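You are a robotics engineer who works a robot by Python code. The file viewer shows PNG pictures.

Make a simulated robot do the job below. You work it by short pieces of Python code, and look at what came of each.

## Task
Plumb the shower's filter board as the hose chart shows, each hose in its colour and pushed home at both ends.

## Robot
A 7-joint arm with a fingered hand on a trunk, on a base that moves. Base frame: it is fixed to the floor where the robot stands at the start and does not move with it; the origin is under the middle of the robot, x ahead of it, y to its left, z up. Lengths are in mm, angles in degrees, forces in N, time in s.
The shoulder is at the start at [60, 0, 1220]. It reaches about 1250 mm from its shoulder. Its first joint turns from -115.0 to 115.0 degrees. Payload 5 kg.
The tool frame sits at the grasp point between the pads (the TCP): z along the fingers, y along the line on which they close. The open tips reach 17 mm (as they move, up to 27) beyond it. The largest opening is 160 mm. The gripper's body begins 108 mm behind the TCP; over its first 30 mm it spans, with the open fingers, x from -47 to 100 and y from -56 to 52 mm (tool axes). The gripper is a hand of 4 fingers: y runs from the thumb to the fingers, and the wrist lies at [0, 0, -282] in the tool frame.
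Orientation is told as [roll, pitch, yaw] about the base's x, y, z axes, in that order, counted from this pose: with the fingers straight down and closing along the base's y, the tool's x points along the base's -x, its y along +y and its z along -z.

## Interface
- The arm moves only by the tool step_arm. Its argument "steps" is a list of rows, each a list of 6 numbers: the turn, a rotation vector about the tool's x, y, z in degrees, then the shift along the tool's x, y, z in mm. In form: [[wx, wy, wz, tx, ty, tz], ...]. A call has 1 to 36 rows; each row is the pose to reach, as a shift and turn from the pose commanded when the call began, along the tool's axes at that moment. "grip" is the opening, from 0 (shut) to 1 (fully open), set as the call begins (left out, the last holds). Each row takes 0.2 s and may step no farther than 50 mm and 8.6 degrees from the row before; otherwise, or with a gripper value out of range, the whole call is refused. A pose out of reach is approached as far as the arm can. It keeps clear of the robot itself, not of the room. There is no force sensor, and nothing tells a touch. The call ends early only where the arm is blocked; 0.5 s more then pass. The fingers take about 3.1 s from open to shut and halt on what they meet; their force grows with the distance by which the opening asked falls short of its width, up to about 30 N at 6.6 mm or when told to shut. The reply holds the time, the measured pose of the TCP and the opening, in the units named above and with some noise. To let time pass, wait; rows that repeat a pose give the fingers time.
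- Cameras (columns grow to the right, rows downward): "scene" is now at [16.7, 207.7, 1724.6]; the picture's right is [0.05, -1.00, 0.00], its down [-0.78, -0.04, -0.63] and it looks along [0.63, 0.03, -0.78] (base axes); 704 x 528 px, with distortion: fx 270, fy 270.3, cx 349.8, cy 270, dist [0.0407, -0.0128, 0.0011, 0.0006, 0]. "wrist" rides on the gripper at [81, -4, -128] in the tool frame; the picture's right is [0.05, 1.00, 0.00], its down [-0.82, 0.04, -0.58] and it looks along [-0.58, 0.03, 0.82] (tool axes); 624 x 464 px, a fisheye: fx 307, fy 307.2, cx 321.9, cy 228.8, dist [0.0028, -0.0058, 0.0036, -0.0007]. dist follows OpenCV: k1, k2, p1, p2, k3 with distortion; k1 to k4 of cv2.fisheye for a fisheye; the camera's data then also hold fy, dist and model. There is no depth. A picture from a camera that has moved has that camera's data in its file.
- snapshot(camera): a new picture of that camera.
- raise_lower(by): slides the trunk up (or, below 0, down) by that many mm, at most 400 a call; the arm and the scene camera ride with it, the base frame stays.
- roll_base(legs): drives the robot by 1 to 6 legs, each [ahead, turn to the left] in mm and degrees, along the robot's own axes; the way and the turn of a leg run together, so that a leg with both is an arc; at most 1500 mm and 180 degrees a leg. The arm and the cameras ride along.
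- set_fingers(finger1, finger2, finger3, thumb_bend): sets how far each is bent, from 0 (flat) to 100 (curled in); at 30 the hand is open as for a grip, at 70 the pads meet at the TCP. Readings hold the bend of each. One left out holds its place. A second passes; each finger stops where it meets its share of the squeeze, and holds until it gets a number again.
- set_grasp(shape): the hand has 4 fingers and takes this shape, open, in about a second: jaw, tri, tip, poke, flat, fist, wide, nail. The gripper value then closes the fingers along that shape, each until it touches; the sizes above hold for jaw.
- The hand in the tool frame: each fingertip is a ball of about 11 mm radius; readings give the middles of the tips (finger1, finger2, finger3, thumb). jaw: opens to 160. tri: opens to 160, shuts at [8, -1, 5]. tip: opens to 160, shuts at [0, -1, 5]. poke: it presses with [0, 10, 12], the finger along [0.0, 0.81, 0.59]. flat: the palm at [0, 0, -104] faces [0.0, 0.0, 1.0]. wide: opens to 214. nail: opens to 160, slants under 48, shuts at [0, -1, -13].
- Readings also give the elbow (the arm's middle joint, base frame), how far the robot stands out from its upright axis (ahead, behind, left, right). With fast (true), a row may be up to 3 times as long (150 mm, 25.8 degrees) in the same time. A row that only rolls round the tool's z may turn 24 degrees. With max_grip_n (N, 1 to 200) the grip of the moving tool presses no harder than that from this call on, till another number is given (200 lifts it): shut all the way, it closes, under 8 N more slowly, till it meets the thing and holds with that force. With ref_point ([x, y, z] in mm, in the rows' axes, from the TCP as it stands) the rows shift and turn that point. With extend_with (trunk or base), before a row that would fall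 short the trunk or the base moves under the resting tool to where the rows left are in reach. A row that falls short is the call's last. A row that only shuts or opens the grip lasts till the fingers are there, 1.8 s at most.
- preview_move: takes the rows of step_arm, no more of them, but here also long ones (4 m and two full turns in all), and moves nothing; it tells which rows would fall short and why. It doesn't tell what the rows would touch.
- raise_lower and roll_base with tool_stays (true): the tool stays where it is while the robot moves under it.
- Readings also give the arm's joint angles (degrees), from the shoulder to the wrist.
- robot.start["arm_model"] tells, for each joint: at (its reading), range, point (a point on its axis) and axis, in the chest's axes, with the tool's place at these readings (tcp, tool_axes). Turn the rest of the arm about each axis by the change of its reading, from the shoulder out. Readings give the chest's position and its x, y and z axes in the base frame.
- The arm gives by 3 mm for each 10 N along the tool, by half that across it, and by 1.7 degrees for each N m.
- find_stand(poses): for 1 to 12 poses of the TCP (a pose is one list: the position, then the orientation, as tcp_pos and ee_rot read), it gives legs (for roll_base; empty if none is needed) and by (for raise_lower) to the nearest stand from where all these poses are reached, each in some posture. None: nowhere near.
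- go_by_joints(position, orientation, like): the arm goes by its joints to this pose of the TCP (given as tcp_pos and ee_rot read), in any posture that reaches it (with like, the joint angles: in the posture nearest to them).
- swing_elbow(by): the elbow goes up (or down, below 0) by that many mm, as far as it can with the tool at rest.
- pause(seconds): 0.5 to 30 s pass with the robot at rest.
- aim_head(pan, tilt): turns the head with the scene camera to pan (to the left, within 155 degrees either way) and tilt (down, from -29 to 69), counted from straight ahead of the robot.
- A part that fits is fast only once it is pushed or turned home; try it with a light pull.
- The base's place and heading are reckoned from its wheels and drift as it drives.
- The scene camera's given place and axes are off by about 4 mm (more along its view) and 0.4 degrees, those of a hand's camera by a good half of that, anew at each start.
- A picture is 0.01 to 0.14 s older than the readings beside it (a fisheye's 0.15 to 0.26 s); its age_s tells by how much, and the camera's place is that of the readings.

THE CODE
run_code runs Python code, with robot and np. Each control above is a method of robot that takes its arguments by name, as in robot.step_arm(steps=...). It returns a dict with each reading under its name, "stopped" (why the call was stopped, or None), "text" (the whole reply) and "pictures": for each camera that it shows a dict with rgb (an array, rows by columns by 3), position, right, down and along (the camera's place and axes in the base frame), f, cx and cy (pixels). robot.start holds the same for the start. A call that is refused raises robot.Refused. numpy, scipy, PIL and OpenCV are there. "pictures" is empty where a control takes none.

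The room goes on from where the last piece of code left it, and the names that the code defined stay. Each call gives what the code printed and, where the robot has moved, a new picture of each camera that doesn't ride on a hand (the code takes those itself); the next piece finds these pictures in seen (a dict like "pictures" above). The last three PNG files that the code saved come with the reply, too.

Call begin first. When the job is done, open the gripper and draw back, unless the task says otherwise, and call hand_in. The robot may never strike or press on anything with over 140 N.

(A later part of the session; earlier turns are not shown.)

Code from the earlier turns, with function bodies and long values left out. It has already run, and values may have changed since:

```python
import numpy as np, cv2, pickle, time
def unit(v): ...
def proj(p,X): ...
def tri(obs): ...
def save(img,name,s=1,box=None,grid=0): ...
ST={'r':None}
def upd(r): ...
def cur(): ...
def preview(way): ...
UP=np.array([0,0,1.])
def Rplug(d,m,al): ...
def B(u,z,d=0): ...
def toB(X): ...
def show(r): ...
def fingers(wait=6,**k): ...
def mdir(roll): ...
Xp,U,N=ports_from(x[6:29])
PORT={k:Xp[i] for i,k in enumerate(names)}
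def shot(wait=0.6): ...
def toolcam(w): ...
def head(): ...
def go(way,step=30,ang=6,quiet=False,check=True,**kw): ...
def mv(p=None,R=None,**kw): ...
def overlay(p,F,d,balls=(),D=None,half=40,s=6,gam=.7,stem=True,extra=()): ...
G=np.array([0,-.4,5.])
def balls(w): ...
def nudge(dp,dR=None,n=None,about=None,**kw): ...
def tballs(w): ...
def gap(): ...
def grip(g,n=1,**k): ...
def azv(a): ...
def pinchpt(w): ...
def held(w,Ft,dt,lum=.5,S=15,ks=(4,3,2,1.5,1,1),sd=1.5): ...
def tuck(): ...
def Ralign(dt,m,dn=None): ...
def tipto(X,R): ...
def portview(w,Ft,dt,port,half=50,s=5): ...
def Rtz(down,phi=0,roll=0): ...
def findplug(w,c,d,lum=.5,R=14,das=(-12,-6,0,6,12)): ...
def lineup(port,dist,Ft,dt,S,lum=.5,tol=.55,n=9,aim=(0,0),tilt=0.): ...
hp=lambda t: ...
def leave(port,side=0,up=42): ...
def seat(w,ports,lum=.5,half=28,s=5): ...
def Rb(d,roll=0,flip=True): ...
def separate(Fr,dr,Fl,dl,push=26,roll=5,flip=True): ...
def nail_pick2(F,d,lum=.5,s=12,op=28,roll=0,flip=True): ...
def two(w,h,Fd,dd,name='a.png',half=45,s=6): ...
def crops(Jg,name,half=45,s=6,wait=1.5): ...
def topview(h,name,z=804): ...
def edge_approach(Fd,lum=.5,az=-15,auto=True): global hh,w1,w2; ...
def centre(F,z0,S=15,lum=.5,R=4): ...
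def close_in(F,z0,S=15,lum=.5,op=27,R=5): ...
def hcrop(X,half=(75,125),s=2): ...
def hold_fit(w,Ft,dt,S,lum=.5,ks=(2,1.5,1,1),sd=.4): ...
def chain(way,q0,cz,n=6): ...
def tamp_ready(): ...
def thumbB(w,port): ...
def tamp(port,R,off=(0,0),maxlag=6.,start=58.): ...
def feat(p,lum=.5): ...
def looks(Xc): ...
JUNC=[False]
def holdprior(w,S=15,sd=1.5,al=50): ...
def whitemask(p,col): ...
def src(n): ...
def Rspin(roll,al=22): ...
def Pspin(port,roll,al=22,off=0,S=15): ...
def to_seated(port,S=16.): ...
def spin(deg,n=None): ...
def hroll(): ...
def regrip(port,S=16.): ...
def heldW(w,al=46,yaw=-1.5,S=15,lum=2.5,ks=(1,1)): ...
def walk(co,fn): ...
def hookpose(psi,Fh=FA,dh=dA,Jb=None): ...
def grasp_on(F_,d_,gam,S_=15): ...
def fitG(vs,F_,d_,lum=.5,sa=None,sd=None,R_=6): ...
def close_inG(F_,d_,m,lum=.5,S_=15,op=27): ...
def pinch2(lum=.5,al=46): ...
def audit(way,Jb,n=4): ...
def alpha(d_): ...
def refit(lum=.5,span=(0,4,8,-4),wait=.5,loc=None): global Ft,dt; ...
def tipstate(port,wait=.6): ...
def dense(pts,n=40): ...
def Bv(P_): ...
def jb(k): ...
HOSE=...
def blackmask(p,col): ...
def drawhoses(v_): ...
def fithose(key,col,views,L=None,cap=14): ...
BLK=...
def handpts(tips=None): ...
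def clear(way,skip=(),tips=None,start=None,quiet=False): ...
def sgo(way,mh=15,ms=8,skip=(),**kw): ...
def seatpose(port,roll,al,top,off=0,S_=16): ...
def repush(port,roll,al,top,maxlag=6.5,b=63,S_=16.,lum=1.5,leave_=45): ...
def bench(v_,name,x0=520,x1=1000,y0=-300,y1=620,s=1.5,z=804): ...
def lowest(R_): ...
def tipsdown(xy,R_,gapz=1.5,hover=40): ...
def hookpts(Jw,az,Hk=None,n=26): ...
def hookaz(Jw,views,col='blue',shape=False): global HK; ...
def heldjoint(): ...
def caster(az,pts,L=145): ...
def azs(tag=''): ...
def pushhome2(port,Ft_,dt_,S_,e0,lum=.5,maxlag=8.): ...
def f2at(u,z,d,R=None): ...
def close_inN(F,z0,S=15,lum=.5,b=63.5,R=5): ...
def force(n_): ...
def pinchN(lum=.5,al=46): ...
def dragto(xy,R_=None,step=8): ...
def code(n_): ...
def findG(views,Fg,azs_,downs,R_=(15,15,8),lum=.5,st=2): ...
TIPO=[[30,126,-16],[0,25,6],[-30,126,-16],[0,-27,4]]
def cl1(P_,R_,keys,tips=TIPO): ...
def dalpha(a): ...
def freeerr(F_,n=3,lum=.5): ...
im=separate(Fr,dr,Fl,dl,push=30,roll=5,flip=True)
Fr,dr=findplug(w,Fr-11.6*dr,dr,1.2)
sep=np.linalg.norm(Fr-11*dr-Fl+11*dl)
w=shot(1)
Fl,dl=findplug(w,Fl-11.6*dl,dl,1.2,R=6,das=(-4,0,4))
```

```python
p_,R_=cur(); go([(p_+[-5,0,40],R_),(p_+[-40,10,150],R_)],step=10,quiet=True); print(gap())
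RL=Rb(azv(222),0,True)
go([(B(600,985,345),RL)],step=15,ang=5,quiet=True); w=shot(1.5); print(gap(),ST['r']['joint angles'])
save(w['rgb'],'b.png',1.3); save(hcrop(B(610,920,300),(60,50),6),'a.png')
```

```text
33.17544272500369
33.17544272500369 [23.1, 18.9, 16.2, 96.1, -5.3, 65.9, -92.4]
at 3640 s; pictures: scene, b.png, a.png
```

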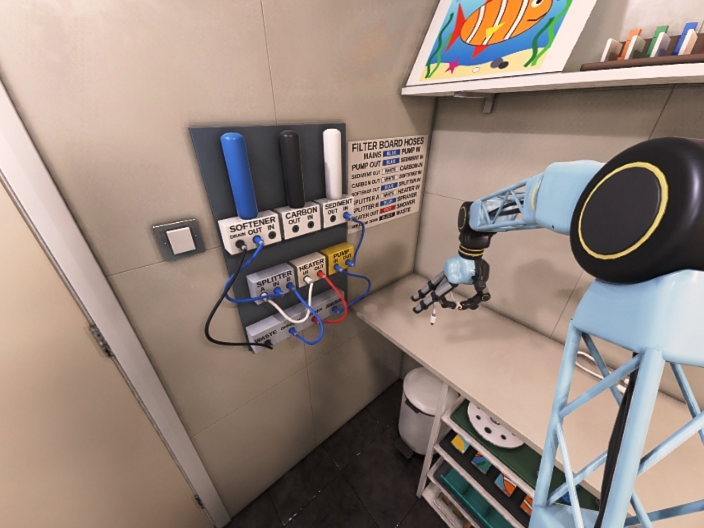

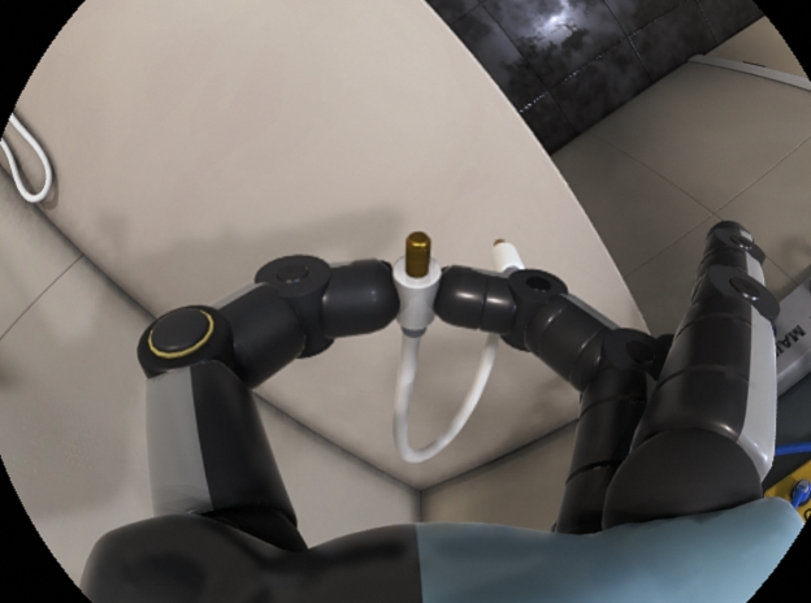

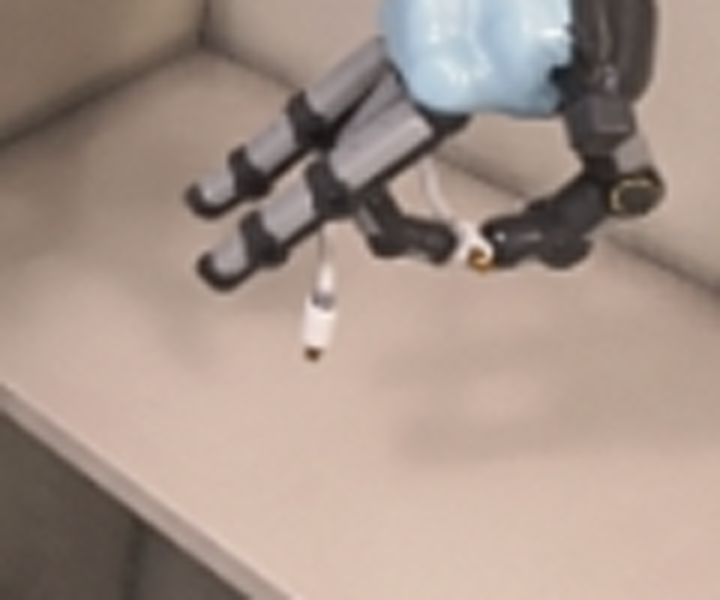

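```python
RL=Rb(azv(140),3,True)
go([(B(575,960,290),Rb(azv(170),0,True)),(B(560,935,267),RL)],step=12,ang=5,quiet=True); hs=[hcrop(B(560,860,250),(55,50),4)]
for q in ((535,880,267),(505,840,267),(488,815,267)):
    go([(B(*q),RL)],step=6,quiet=True); hs.append(hcrop(B(540,830,250),(55,50),4))
w=shot(1); print(gap()); save(np.hstack(hs),'a.png'); save(w['rgb'],'b.png',1.3)
```

```text
33.17544272500369
at 3652 s; pictures: scene, a.png, b.png
```

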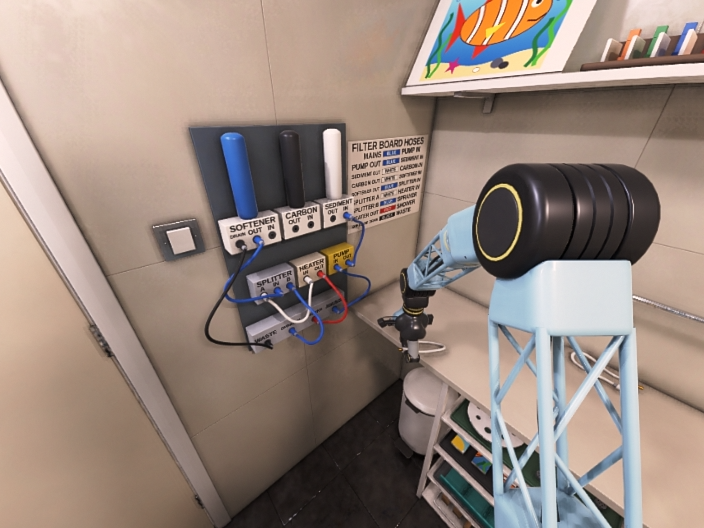

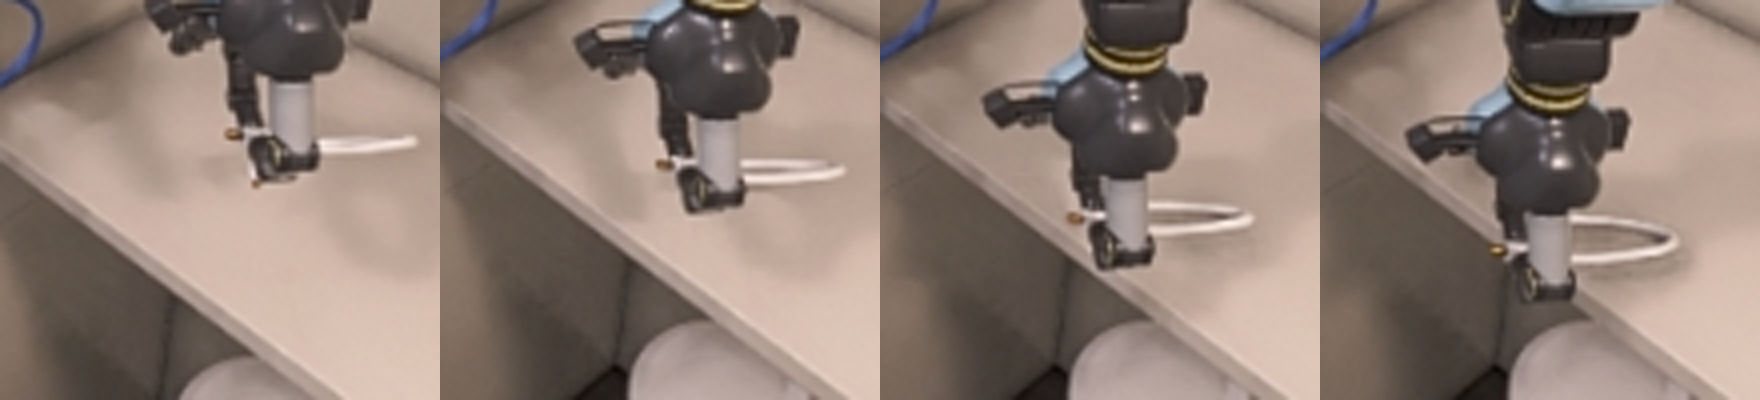

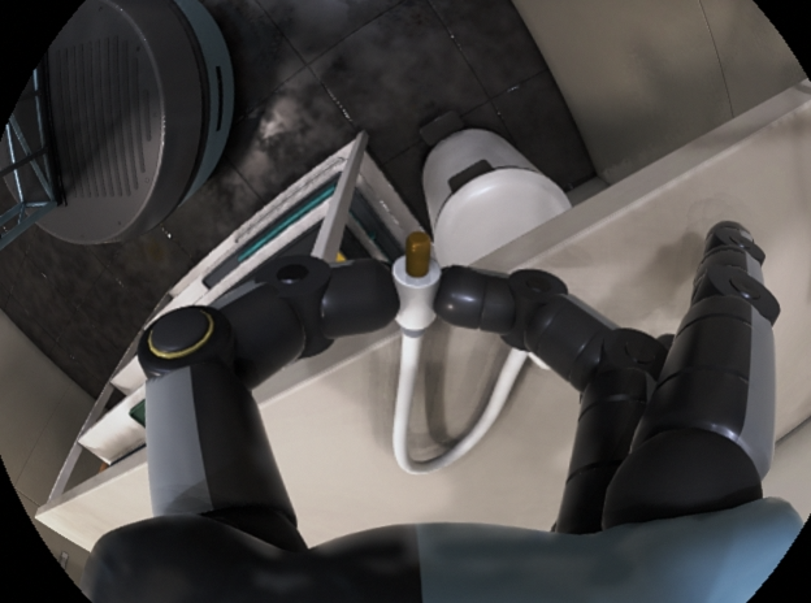

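```python
go([(B(486,805,267),RL),(B(485,797,267),RL)],step=4,quiet=True)
grip(24/160,3,max_grip_n=200); upd(robot.pause(seconds=1.2)); nudge(UP*30,n=6); go([(B(505,885,275),RL)],step=15,quiet=True)
w=shot(1.5); h=head(); save(w['rgb'],'b.png',1.3); save(hcrop(B(520,810,260),(50,40),6),'a.png')
FA,dA=findG([w,h],B(474,800,260),(125,132,139,146,153),(0,7,14,21),R_=(10,10,10),lum=1.2); two(w,h,FA,dA,'c.png')
```

```text
fit F [501.27 299.86 802.7 ] d [-0.747, 0.661, 0.072] n 280 med px 0.386 {}
score 9.8 F [475.79 802.7  261.46] pinch [487.75 801.62 270.45] az 138.5 down -4.1
at 3661 s; pictures: scene, b.png, a.png, c.png
```

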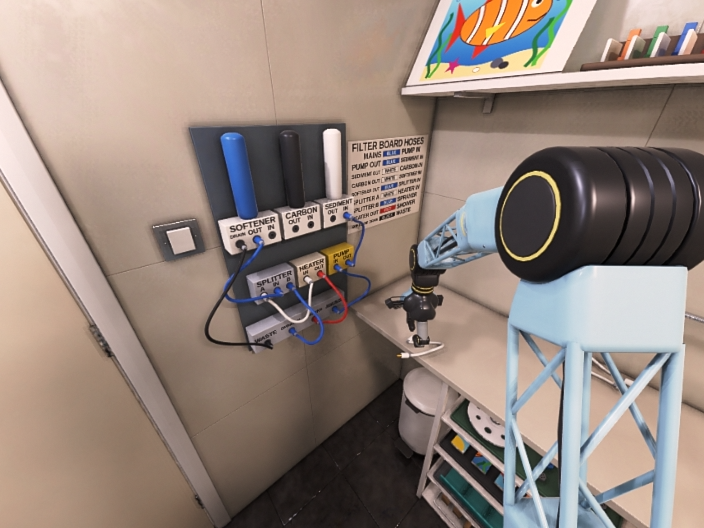

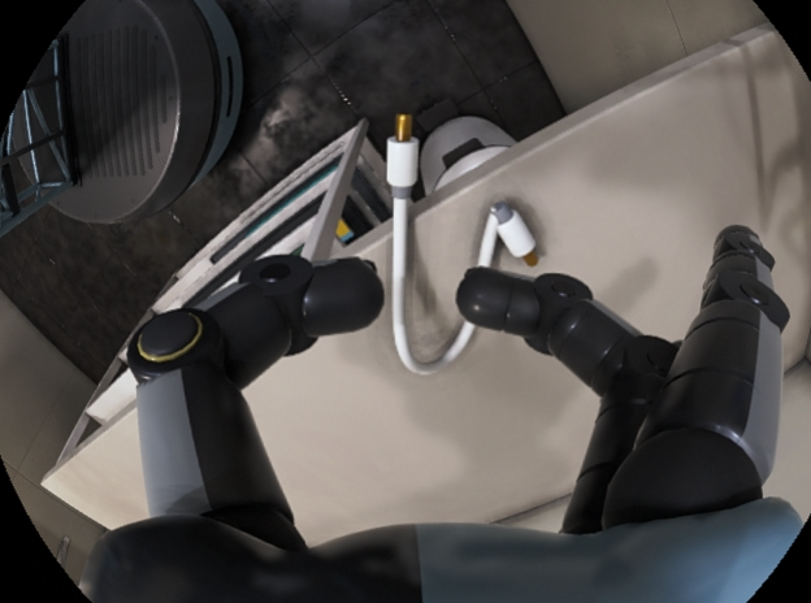

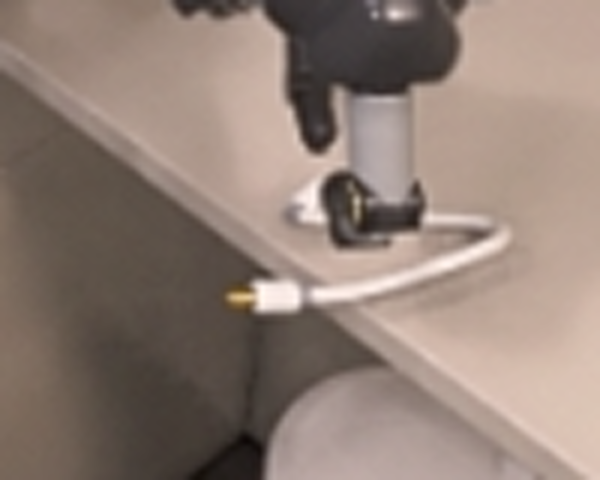

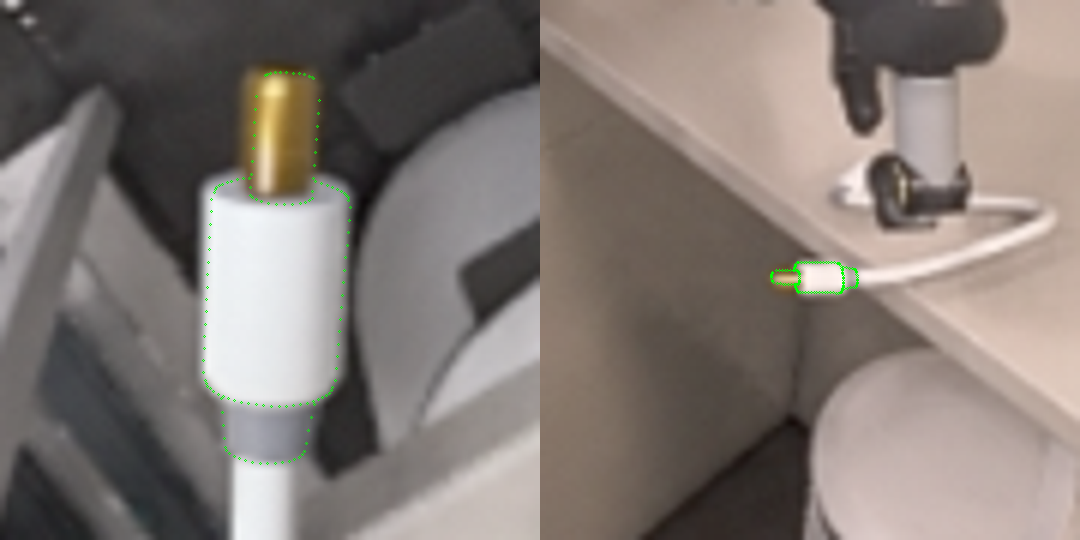

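```python
pts=[]
c0=np.round(proj(h,B(520,810,260)))-[50,40]
for a,b in (((400,280),(390,283)),((428,368),(505,233)),((493,212),(295,214))):
    X,rr=tri([(w,(a[0]/1.3,a[1]/1.3)),(h,c0+np.array(b)/6)]); print(toB(X).round(0),np.round(rr,1)); pts.append(toB(X))
HOSE['w1']=np.array([toB(FA-32*dA),pts[0],(pts[0]+pts[1])/2+[-3,0,8],pts[1],(pts[1]+pts[2])/2+[10,0,0],pts[2]])
fithose('w1','white',[w,h])
def cl2(P_,R_,tips=TIPO):
    nm,Pt,rr=handpts(tips); X=toB(P_+Pt@R_.T); out=[]
    C=dense(HOSE['w1'],60)[3:]; D_=np.linalg.norm(X[:,None]-C[None],axis=2).min(1)-rr-4; j=D_.argmin(); out.append('hose %d %s'%(round(D_[j]),nm[j]))
    b=BLK['bench']; lo,hi=np.array(b[0::2]),np.array(b[1::2]); D_=np.linalg.norm(np.maximum(np.maximum(lo-X,X-hi),0),axis=1)-rr
    for k in ('thumb','cam'): out.append('%s %d'%(k,round(min(D_[i] for i in range(len(nm)) if nm[i]==k))))
    return out
for al in (46,50,54):
    for gam in (180,190,200,210):
        right=unit(np.cross(dA,UP)); n_=np.cross(right,dA); g=np.radians(gam); m=-np.cos(g)*n_+np.sin(g)*right
        R_=Rplug(dA,m,al); print(al,gam,cl2(FA-15*dA-R_@G,R_))
```

```text
[542. 803. 309.] [5.  1.2]
[611. 813. 332.] [1.9 0.5]
[539. 801. 241.] [0.1 0. ]
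w1 [[501.0, 800.0, 281.0], [546.0, 810.0, 311.0], [584.0, 825.0, 335.0], [610.0, 813.0, 320.0], [583.0, 801.0, 273.0], [539.0, 801.0, 241.0]] len 251
46 180 ['hose 3 thumb', 'thumb -5', 'cam 15']
46 190 ['hose 9 thumb', 'thumb -1', 'cam 15']
46 200 ['hose 17 thumb', 'thumb 3', 'cam 13']
46 210 ['hose 20 thumb', 'thumb 6', 'cam 11']
50 180 ['hose 4 thumb', 'thumb -5', 'cam 26']
50 190 ['hose 10 thumb', 'thumb -1', 'cam 26']
50 200 ['hose 18 thumb', 'thumb 3', 'cam 24']
50 210 ['hose 20 thumb', 'thumb 6', 'cam 20']
54 180 ['hose 5 thumb', 'thumb -4', 'cam 36']
54 190 ['hose 11 thumb', 'thumb -1', 'cam 36']
54 200 ['hose 18 thumb', 'thumb 3', 'cam 34']
54 210 ['hose 20 thumb', 'thumb 7', 'cam 30']
at 3661 s; pictures: none, as the robot has not moved
```

```python
def grasp_on2(F_,d_,gam,al,S_=15):
    right=unit(np.cross(d_,UP)); n_=np.cross(right,d_); g=np.radians(gam); m=-np.cos(g)*n_+np.sin(g)*right
    R_=Rplug(d_,m,al); return F_-S_*d_-R_@G,R_,m
PG,RG,mG=grasp_on2(FA,dA,198,48)
pq=B(520,960,280)
go([(pq,Rb(azv(50),0,True))],step=20,ang=8,quiet=True); go([(pq,Rb(azv(-41),0,True))],step=20,ang=8,quiet=True)
upd(robot.set_grasp(shape='tip')); grip(32/160,3,max_grip_n=200)
print(preview([(PG+mG*120,RG),(PG,RG)])[:100])
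go([(PG+mG*120,RG)],step=15,ang=5); wv=[shot(1)]
for s_ in (75,42):
    go([(PG+mG*s_,RG)],step=12,quiet=True); wv.append(shot(1))
F,d=fitG(wv,FA,dA,lum=1.2); print(toB(F),toB(FA),np.degrees(np.arccos(d@dA)))
save(np.hstack([overlay(v_,F,d,balls(v_),half=35,s=6) for v_ in wv]),'b.png'); save(wv[-1]['rgb'],'a.png',1.3)
```

```text
every row is in reach
fingertips at the last pose, as now bent (base frame): [[458.0, 180.0, 755.0],
t 3673.3 pos [495.9 252.1 918.6] rot [-25.5 -43.4 155.6] open 32.4 q [  4.5  20.9 -19.3 117.4  60.8  70.  110.1] elbow [ 272.3  -29.7 1411.6] chestz 959.3 stop None
fit F [497.57 302.47 803.4 ] d [-0.767, 0.639, 0.058] n 388 med px 0.452 {}
[471.89 803.4  259.16] [475.79 802.7  261.46] 1.8615369295205415
at 3678 s; pictures: scene, b.png, a.png
```

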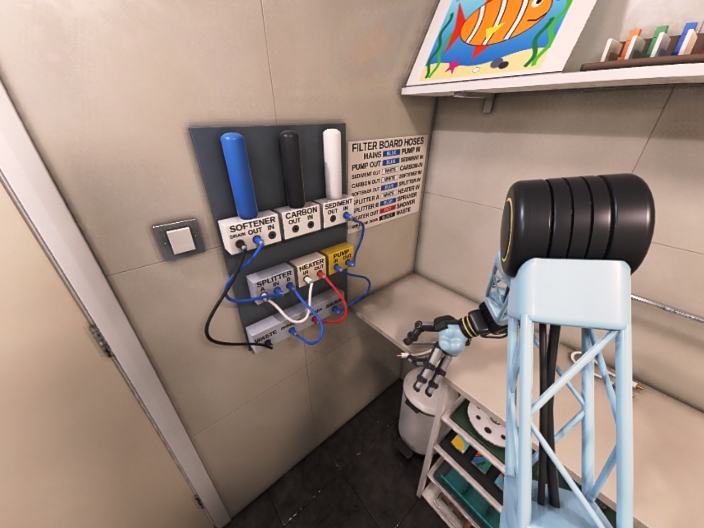

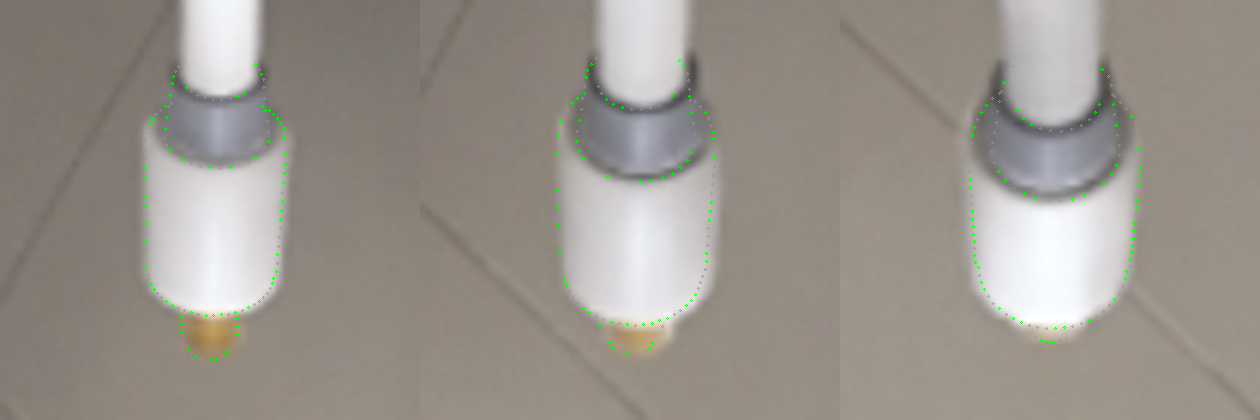

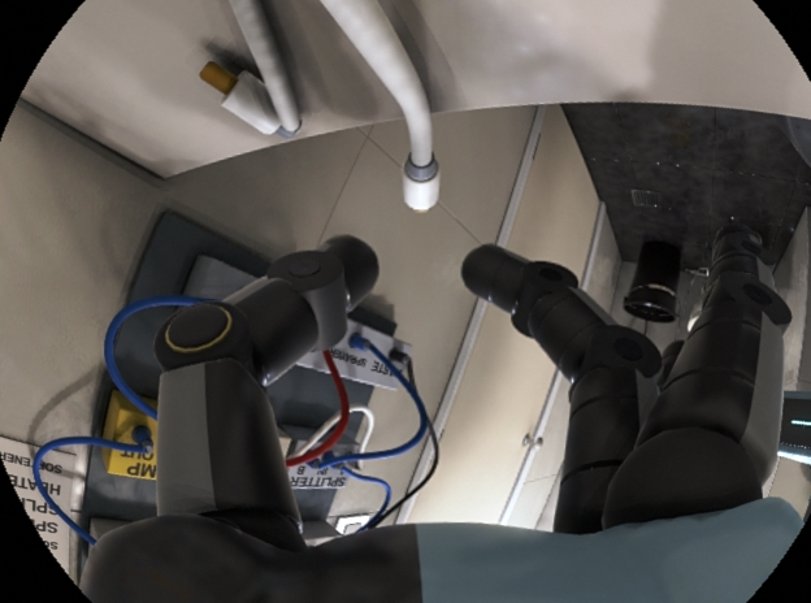

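```python
dG=unit(d+dA); mG=unit(mG-dG*(mG@dG))
Fq=F+dG*((FA-F)@dG+1.2); print((FA-F)@dG)
Fq,_=fitG(wv[-1:],Fq,dG,1.2,sa=.3,sd=60,R_=4)
w,F2,d2=close_inG(Fq,dG,mG,lum=1.2); S=float((F2-pinchpt(w))@dG); print(S)
F3,d3=fitG([wv[-1],w],F2,dG,1.2,R_=1); print('two-view along',(F3-F2)@dG)
save(w['rgb'],'a.png',1.3); save(overlay(w,F2,d2,balls(w),half=45,s=6),'b.png')
```

```text
-4.545507863977325
fit F [499.98 300.14 804.7 ] d [-0.77, 0.637, 0.04] n 124 med px 0.33 {}
fit F [499.71 301.17 804.74] d [-0.77, 0.635, 0.062] n 120 med px 0.214 {}
fit F [499.17 299.73 805.31] d [-0.772, 0.633, 0.055] n 120 med px 0.314 {}
  err m,y,d [-0.13  0.77  0.03]
15.03170765697849
fit F [501.97 297.45 805.73] d [-0.765, 0.644, 0.023] n 244 med px 0.503 {}
two-view along -3.5755296730741386
at 3685 s; pictures: scene, a.png, b.png
```

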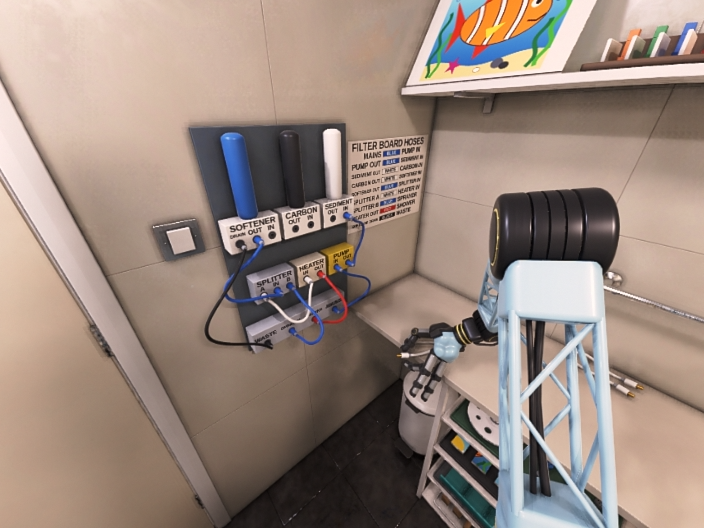

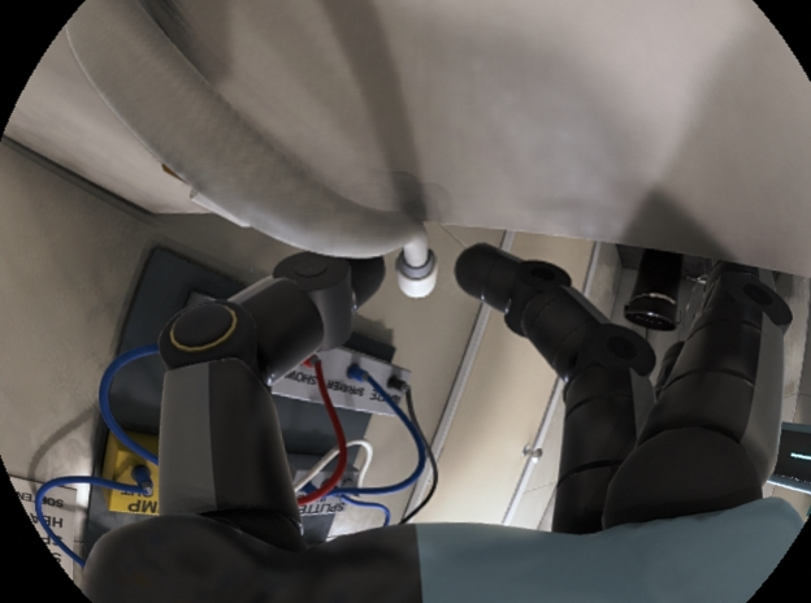

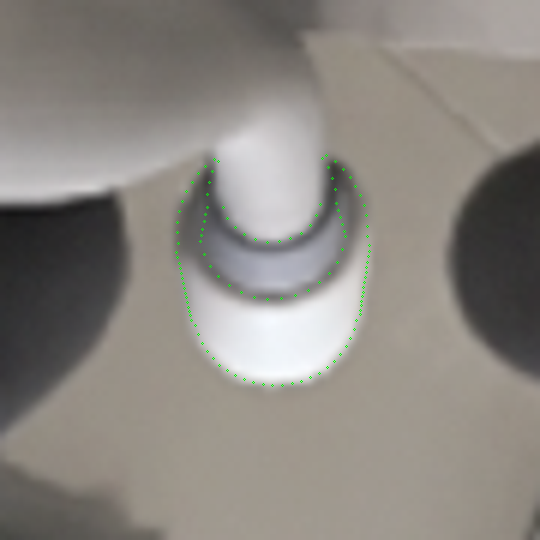

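```python
w,Ft,dt=pinch2(2.5,al=49); ims=[overlay(toolcam(w),Ft,dt,tballs(w),half=40,s=5)]
p0,Rg=cur()
go([(p0+UP*30+U*5,Rg),(p0+UP*70+U*45,Rg)],step=8,quiet=True); fingers(finger1=0); tuck(); w=refit(2.5); ims.append(overlay(toolcam(w),Ft,dt,tballs(w),half=40,s=5))
go([(p0+UP*200+U*90,Rg)],step=10,quiet=True); w=refit(2.5,wait=2); ims.append(overlay(toolcam(w),Ft,dt,tballs(w),half=40,s=5))
save(np.hstack(ims),'b.png'); save(w['rgb'],'a.png',1.2); print(ST['r']['joint angles'])
```

```text
tip 11.2 [26.0, 69.0, 26.0, 66.0] [[30.0, 94.3, 4.0], [-0.2, 13.0, 5.4], [-30.1, 94.8, 3.4], [-0.3, -18.7, 3.0]]
fit F [-11.48  -1.42  14.54] d [-0.751, 0.013, 0.66] n 69 med px 0.393 {}
   alpha 48.7 yaw 0.7 s -15.2 off [ 0.18 -0.09  0.21] gap 31.8 tip [-22.    -1.25  23.78]
fingers 134.5 [0.0, 69.0, 100.0, 66.0] [[29.6, 126.8, -16.9], [-0.2, 13.0, 5.4], [-30.0, -24.8, -52.0], [0.0, -17.8, 3.2]]
t 3700.4 alpha 50.7 yaw -0.8 nose up 7.0 s 15.8 gap 30.9 [10.5, 10.5, 10.4, 9.9]
t 3705.9 alpha 52.3 yaw -1.7 nose up 8.9 s 15.1 gap 30.9 [10.3, 10.3, 10.0, 9.5]
[8.2, 25.4, -19.0, 96.8, 56.9, 80.7, 122.9]
at 3706 s; pictures: scene, b.png, a.png
```

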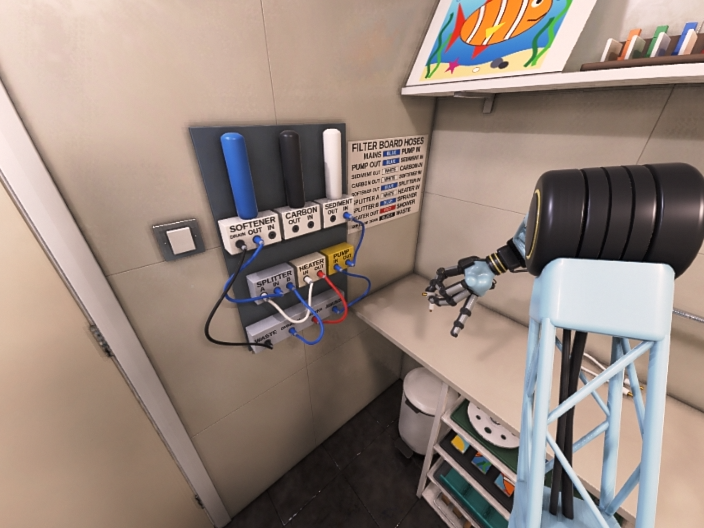

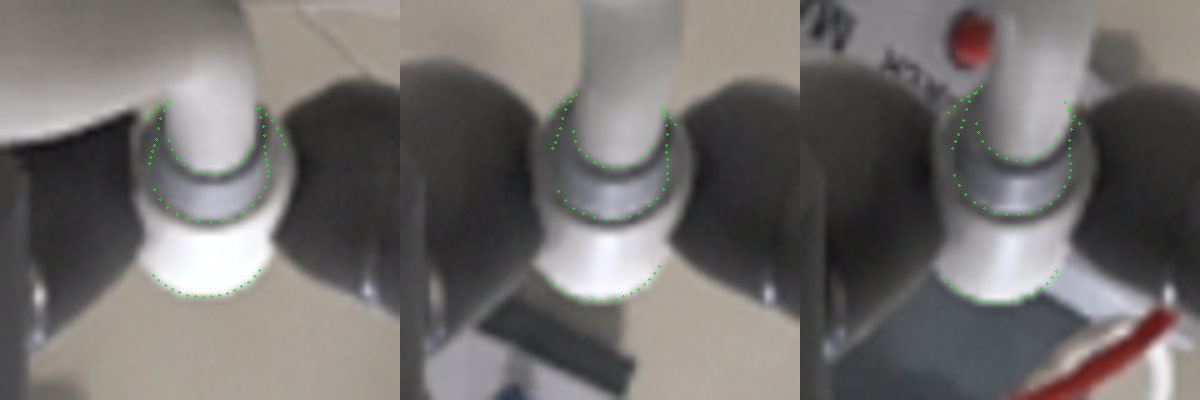

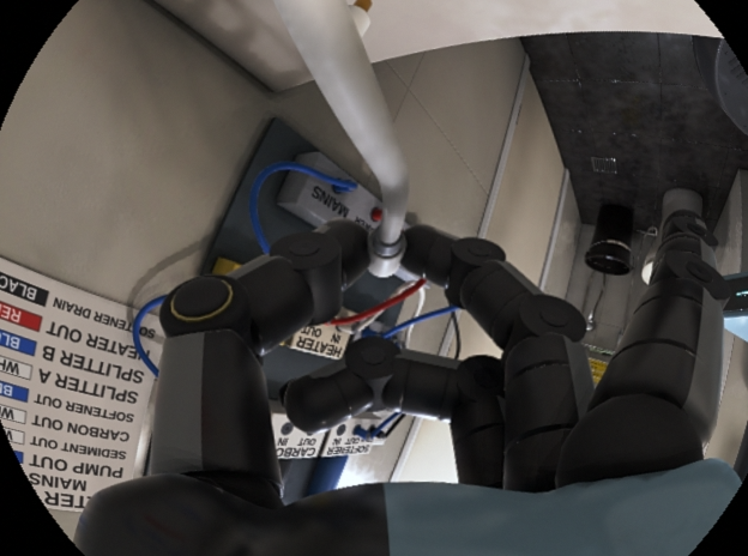

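```python
p1=B(575,1020,260)
go([(p1,Rb(azv(325),0,True))],step=15,ang=5,quiet=True)
for a in (40,120,195,266): go([(p1,Rb(azv(a),0,True))],step=15,ang=6.5,quiet=True)
SWIVEL[0]=True
w=refit(2.5,wait=.6)
port='SOFT_IN'; roll=20
Ri=Ralign(dt,mdir(roll)); tipt=Ft+14*dt
way=[(B(440,1210,220),Rtz(72,0)),(B(300,1260,170),Ralign(dt,mdir(10))),(B(225,1240,120),Ri)]
clear(way); print(preview(way)[:100])
for r_ in (10,15,20,25):
    R_=Ralign(dt,mdir(r_)); print(r_,end=''); clear([(tipto(PORT[port]+N*14,R_),R_)],start=(tipto(PORT[port]-N*40,R_),R_),skip=['w1'])
sgo(way,step=15,ang=5,skip=['w1'])
w=refit(2.5,wait=1); save(w['rgb'],'a.png',1.2); save(hcrop(B(240,1180,130),(70,60),5),'b.png')
```

```text
t 3725.2 alpha 51.5 yaw -0.9 nose up -38.6 s 15.0 gap 31.9 [10.4, 9.0, 9.0, 8.9]
  leg 0 (159, 'f3', 'blueS', [446.0, 1247.0, 204.0]) (191, 'f3', 'top', [440.0, 1255.0, 203.0])
  leg 1 (159, 'thumb', 'blueS', [405.0, 1225.0, 200.0]) (154, 'f2', 'top', [286.0, 1259.0, 166.0])
  leg 2 (82, 'f2', 'blue2', [210.0, 1241.0, 116.0]) (104, 'f2', 'top', [210.0, 1241.0, 116.0])
every row is in reach
fingertips at the last pose, as now bent (base frame): [[139.0, 435.0, 1277.0]
10  leg 0 (-1, 'f2', 'plug SOFT_OUT', [175.0, 1236.0, 24.0]) (2, 'f2', 'top', [193.0, 1220.0, 14.0])
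15  leg 0 (1, 'f2', 'plug SOFT_OUT', [185.0, 1230.0, 19.0]) (2, 'f2', 'top', [193.0, 1222.0, 14.0])
20  leg 0 (3, 'f2', 'plug SOFT_OUT', [186.0, 1232.0, 28.0]) (2, 'f2', 'top', [193.0, 1223.0, 14.0])
25  leg 0 (5, 'f2', 'plug SOFT_OUT', [187.0, 1234.0, 28.0]) (2, 'f2', 'top', [194.0, 1224.0, 14.0])
t 3736.0 alpha 53.5 yaw -1.1 nose up 1.8 s 15.0 gap 31.9 [11.6, 11.6, 10.6, 11.6]
at 3736 s; pictures: scene, a.png, b.png
```

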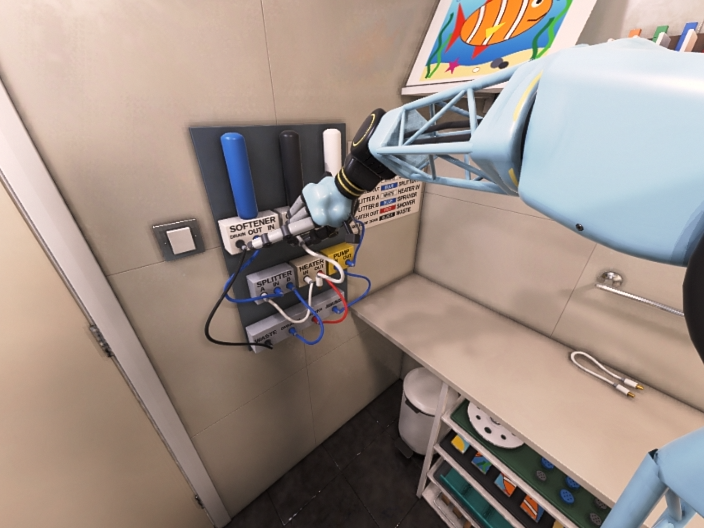

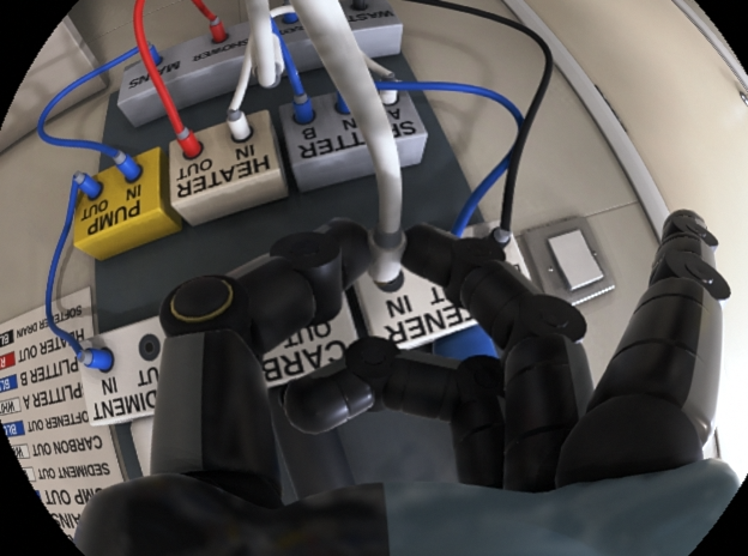

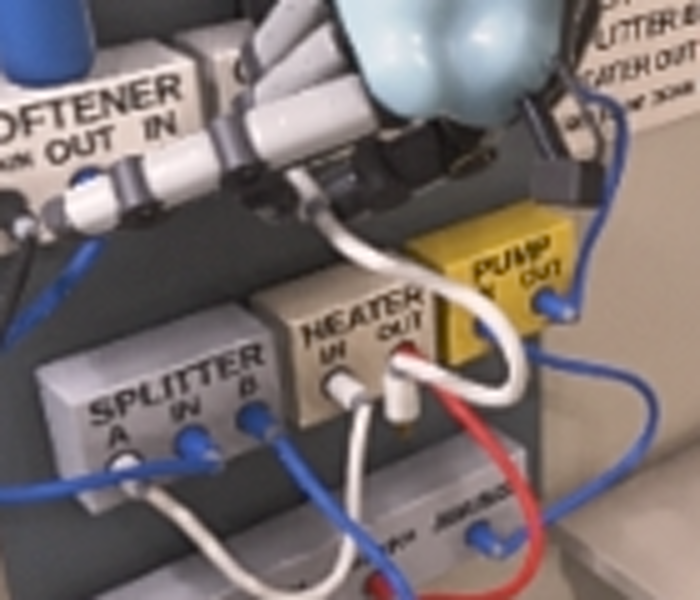

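```python
roll=18; Ri=Ralign(dt,mdir(roll)); tipt=Ft+14*dt
go([(tipto(PORT[port]-N*50,Ri),Ri),(tipto(PORT[port]-N*18,Ri),Ri)],step=10,quiet=True)
w,Ft,dt,e=lineup(port,12,Ft,dt,S,lum=2.5,tol=1.); im1=portview(w,Ft,dt,port,half=45,s=5)
w,Ft,dt,e=lineup(port,3,Ft,dt,S,lum=2.5,aim=(0,.2),tol=.6); print(alpha(dt))
save(np.hstack([im1,portview(w,Ft,dt,port,half=45,s=5)]),'b.png'); save(w['rgb'],'a.png',1.3)
```

```text
tip [-0.89  0.45 18.48] ang [-0.09  0.74] ports 1.5 gap 31.9
  tip [-0.8   0.12 11.88] ang [-0.2  0.8] ports 1.5 gap 31.9
  tip [-0.88  0.13 11.87] ang [-0.23  0.85] ports 1.5 gap 31.9
  tip [0.53 0.16 2.9 ] ang [-0.5   0.97] ports 1.5 gap 31.9
54.14865617396763
at 3743 s; pictures: scene, b.png, a.png
```

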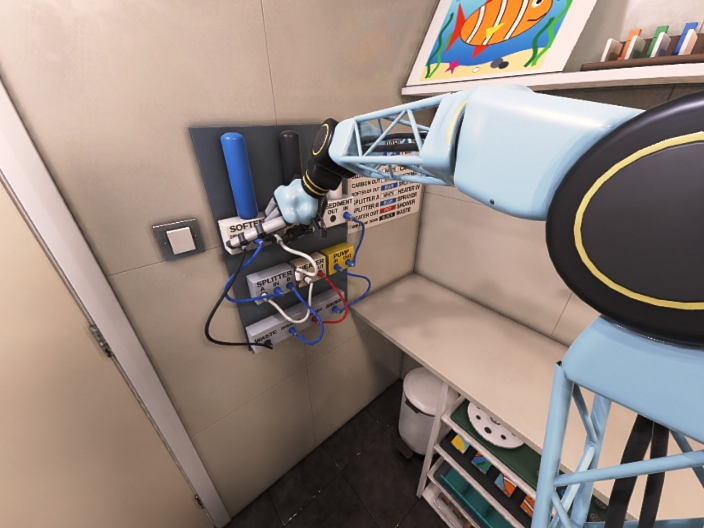

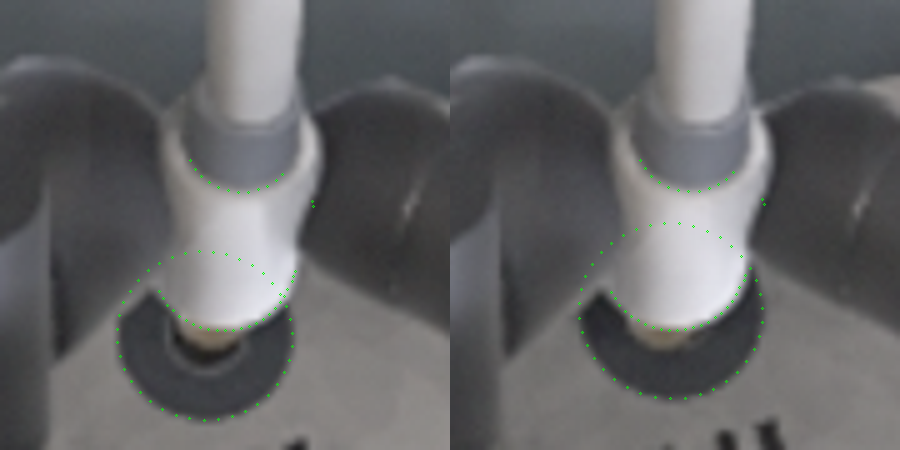

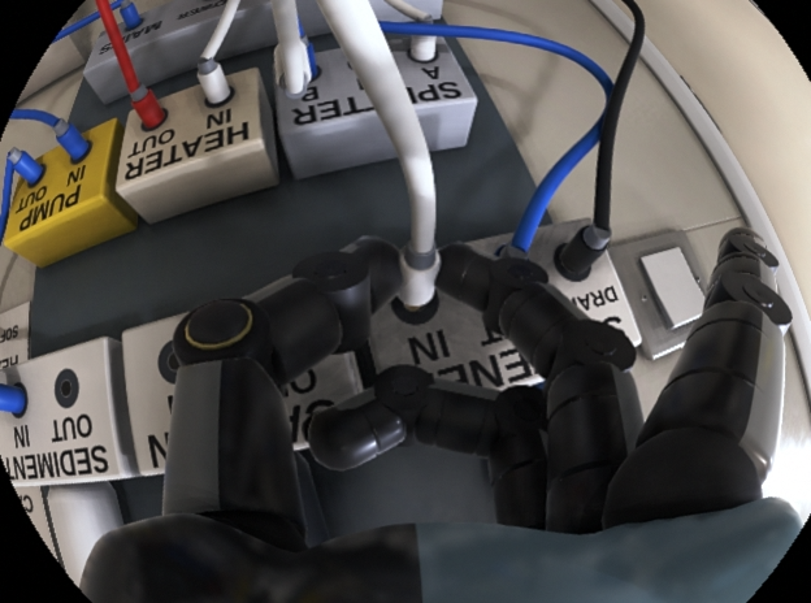

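```python
nudge(-N*8,n=2)
w=shot(1); tc=toolcam(w); ims=[]; res=[]
for junc,al,yw in ((False,60,-2),(False,64,-4),(True,64,-4),(True,68,-4)):
    JUNC[0]=junc; F_,d_=heldW(w,al,yaw=yw,S=S,lum=2.5,ks=(1.2,1,1)); res.append((F_,d_)); ims.append(overlay(tc,F_,d_,tballs(w),half=36,s=6,gam=.8))
JUNC[0]=False
save(np.hstack(ims),'b.png'); save(w['rgb'],'a.png',10,(290,170,360,260),5)
```

```text
fit F [-13.15  -1.6   10.6 ] d [-0.898, -0.033, 0.438] n 42 med px 0.171 {}
   alpha 64.0 yaw -1.9 s -14.2 off [ 0.01 -0.55 -0.03] gap 31.9 tip [-25.73  -2.06  16.74]
fit F [-13.12  -1.6   10.57] d [-0.899, -0.032, 0.437] n 42 med px 0.183 {}
   alpha 64.1 yaw -1.8 s -14.2 off [ 0.01 -0.57 -0.02] gap 31.9 tip [-25.71  -2.04  16.69]
fit F [-12.94  -1.48  10.42] d [-0.911, -0.033, 0.411] n 60 med px 0.319 {}
   alpha 65.7 yaw -1.9 s -14.0 off [ 0.15 -0.44  0.3 ] gap 31.9 tip [-25.7   -1.94  16.17]
fit F [-12.96  -1.47  10.44] d [-0.911, -0.033, 0.41] n 58 med px 0.328 {}
   alpha 65.8 yaw -1.9 s -14.0 off [ 0.16 -0.43  0.32] gap 31.9 tip [-25.72  -1.93  16.18]
at 3745 s; pictures: scene, b.png, a.png
```

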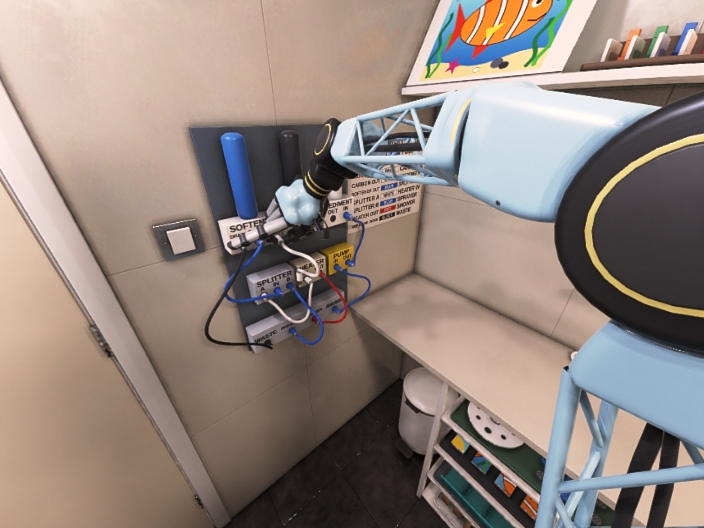

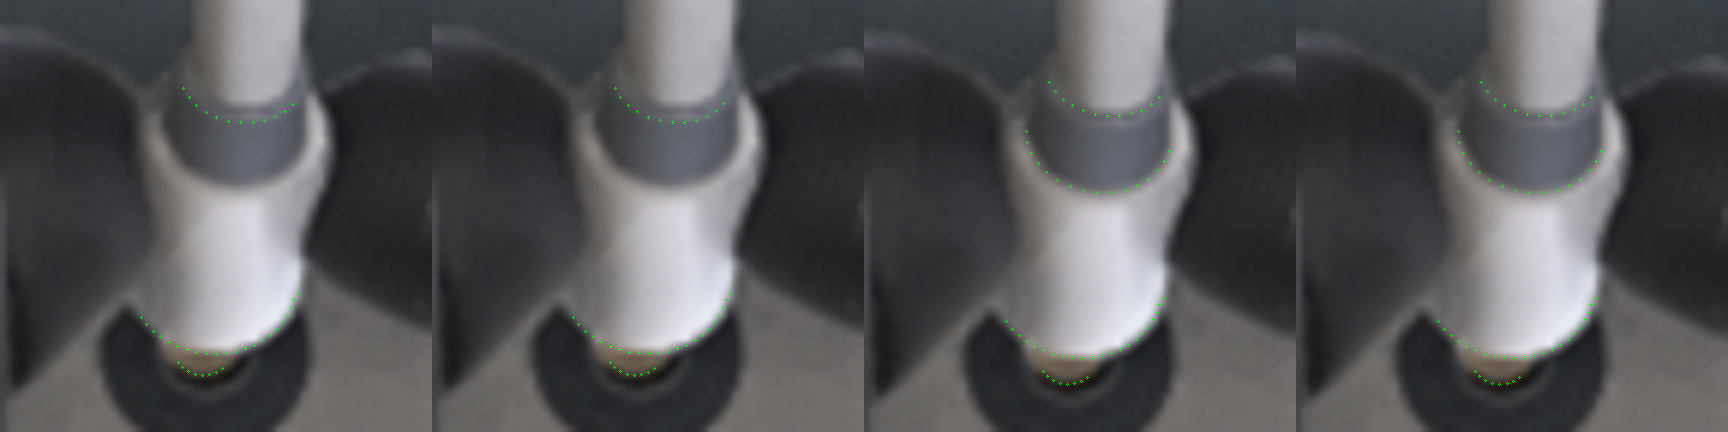

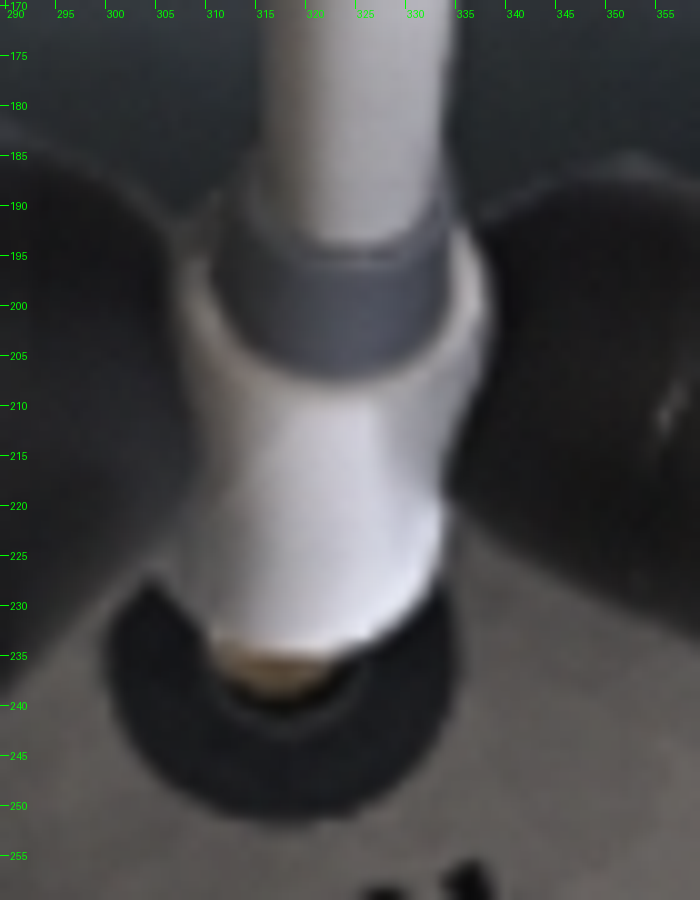

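```python
Ft,dt=res[0]; tipt=Ft+14*dt
Ri=Ralign(dalpha(63),mdir(roll))
go([(tipto(PORT[port]-N*12,Ri),Ri)],step=6,ang=2.5,quiet=True)
w=shot(); Ft,dt=held(w,Ft,dt,2.5,S,ks=(1.2,1,1),sd=.8)
w,Ft,dt,e=lineup(port,3,Ft,dt,S,lum=2.5,aim=(0,.2),tol=.6); print(alpha(dt))
clear([(cur()[0]+N*9,cur()[1])],skip=['w1'])
save(portview(w,Ft,dt,port,half=40,s=7),'b.png'); save(w['rgb'],'a.png',1.3)
```

```text
fit F [-13.55  -1.57  11.07] d [-0.901, -0.034, 0.432] n 42 med px 0.153 {}
   alpha 64.4 yaw -2.0 s -14.8 off [ 0.16 -0.49  0.29] gap 31.9 tip [-26.16  -2.05  17.12]
  tip [-0.31 -0.38 10.54] ang [0.6  1.43] ports 1.5 gap 31.9
  tip [0.37 0.05 2.81] ang [0.32 1.61] ports 1.5 gap 31.9
64.47027253804832
  leg 0 (6, 'f2', 'plug SOFT_OUT', [188.0, 1234.0, 27.0]) (4, 'f3', 'top', [224.0, 1270.0, 16.0])
at 3749 s; pictures: scene, b.png, a.png
```

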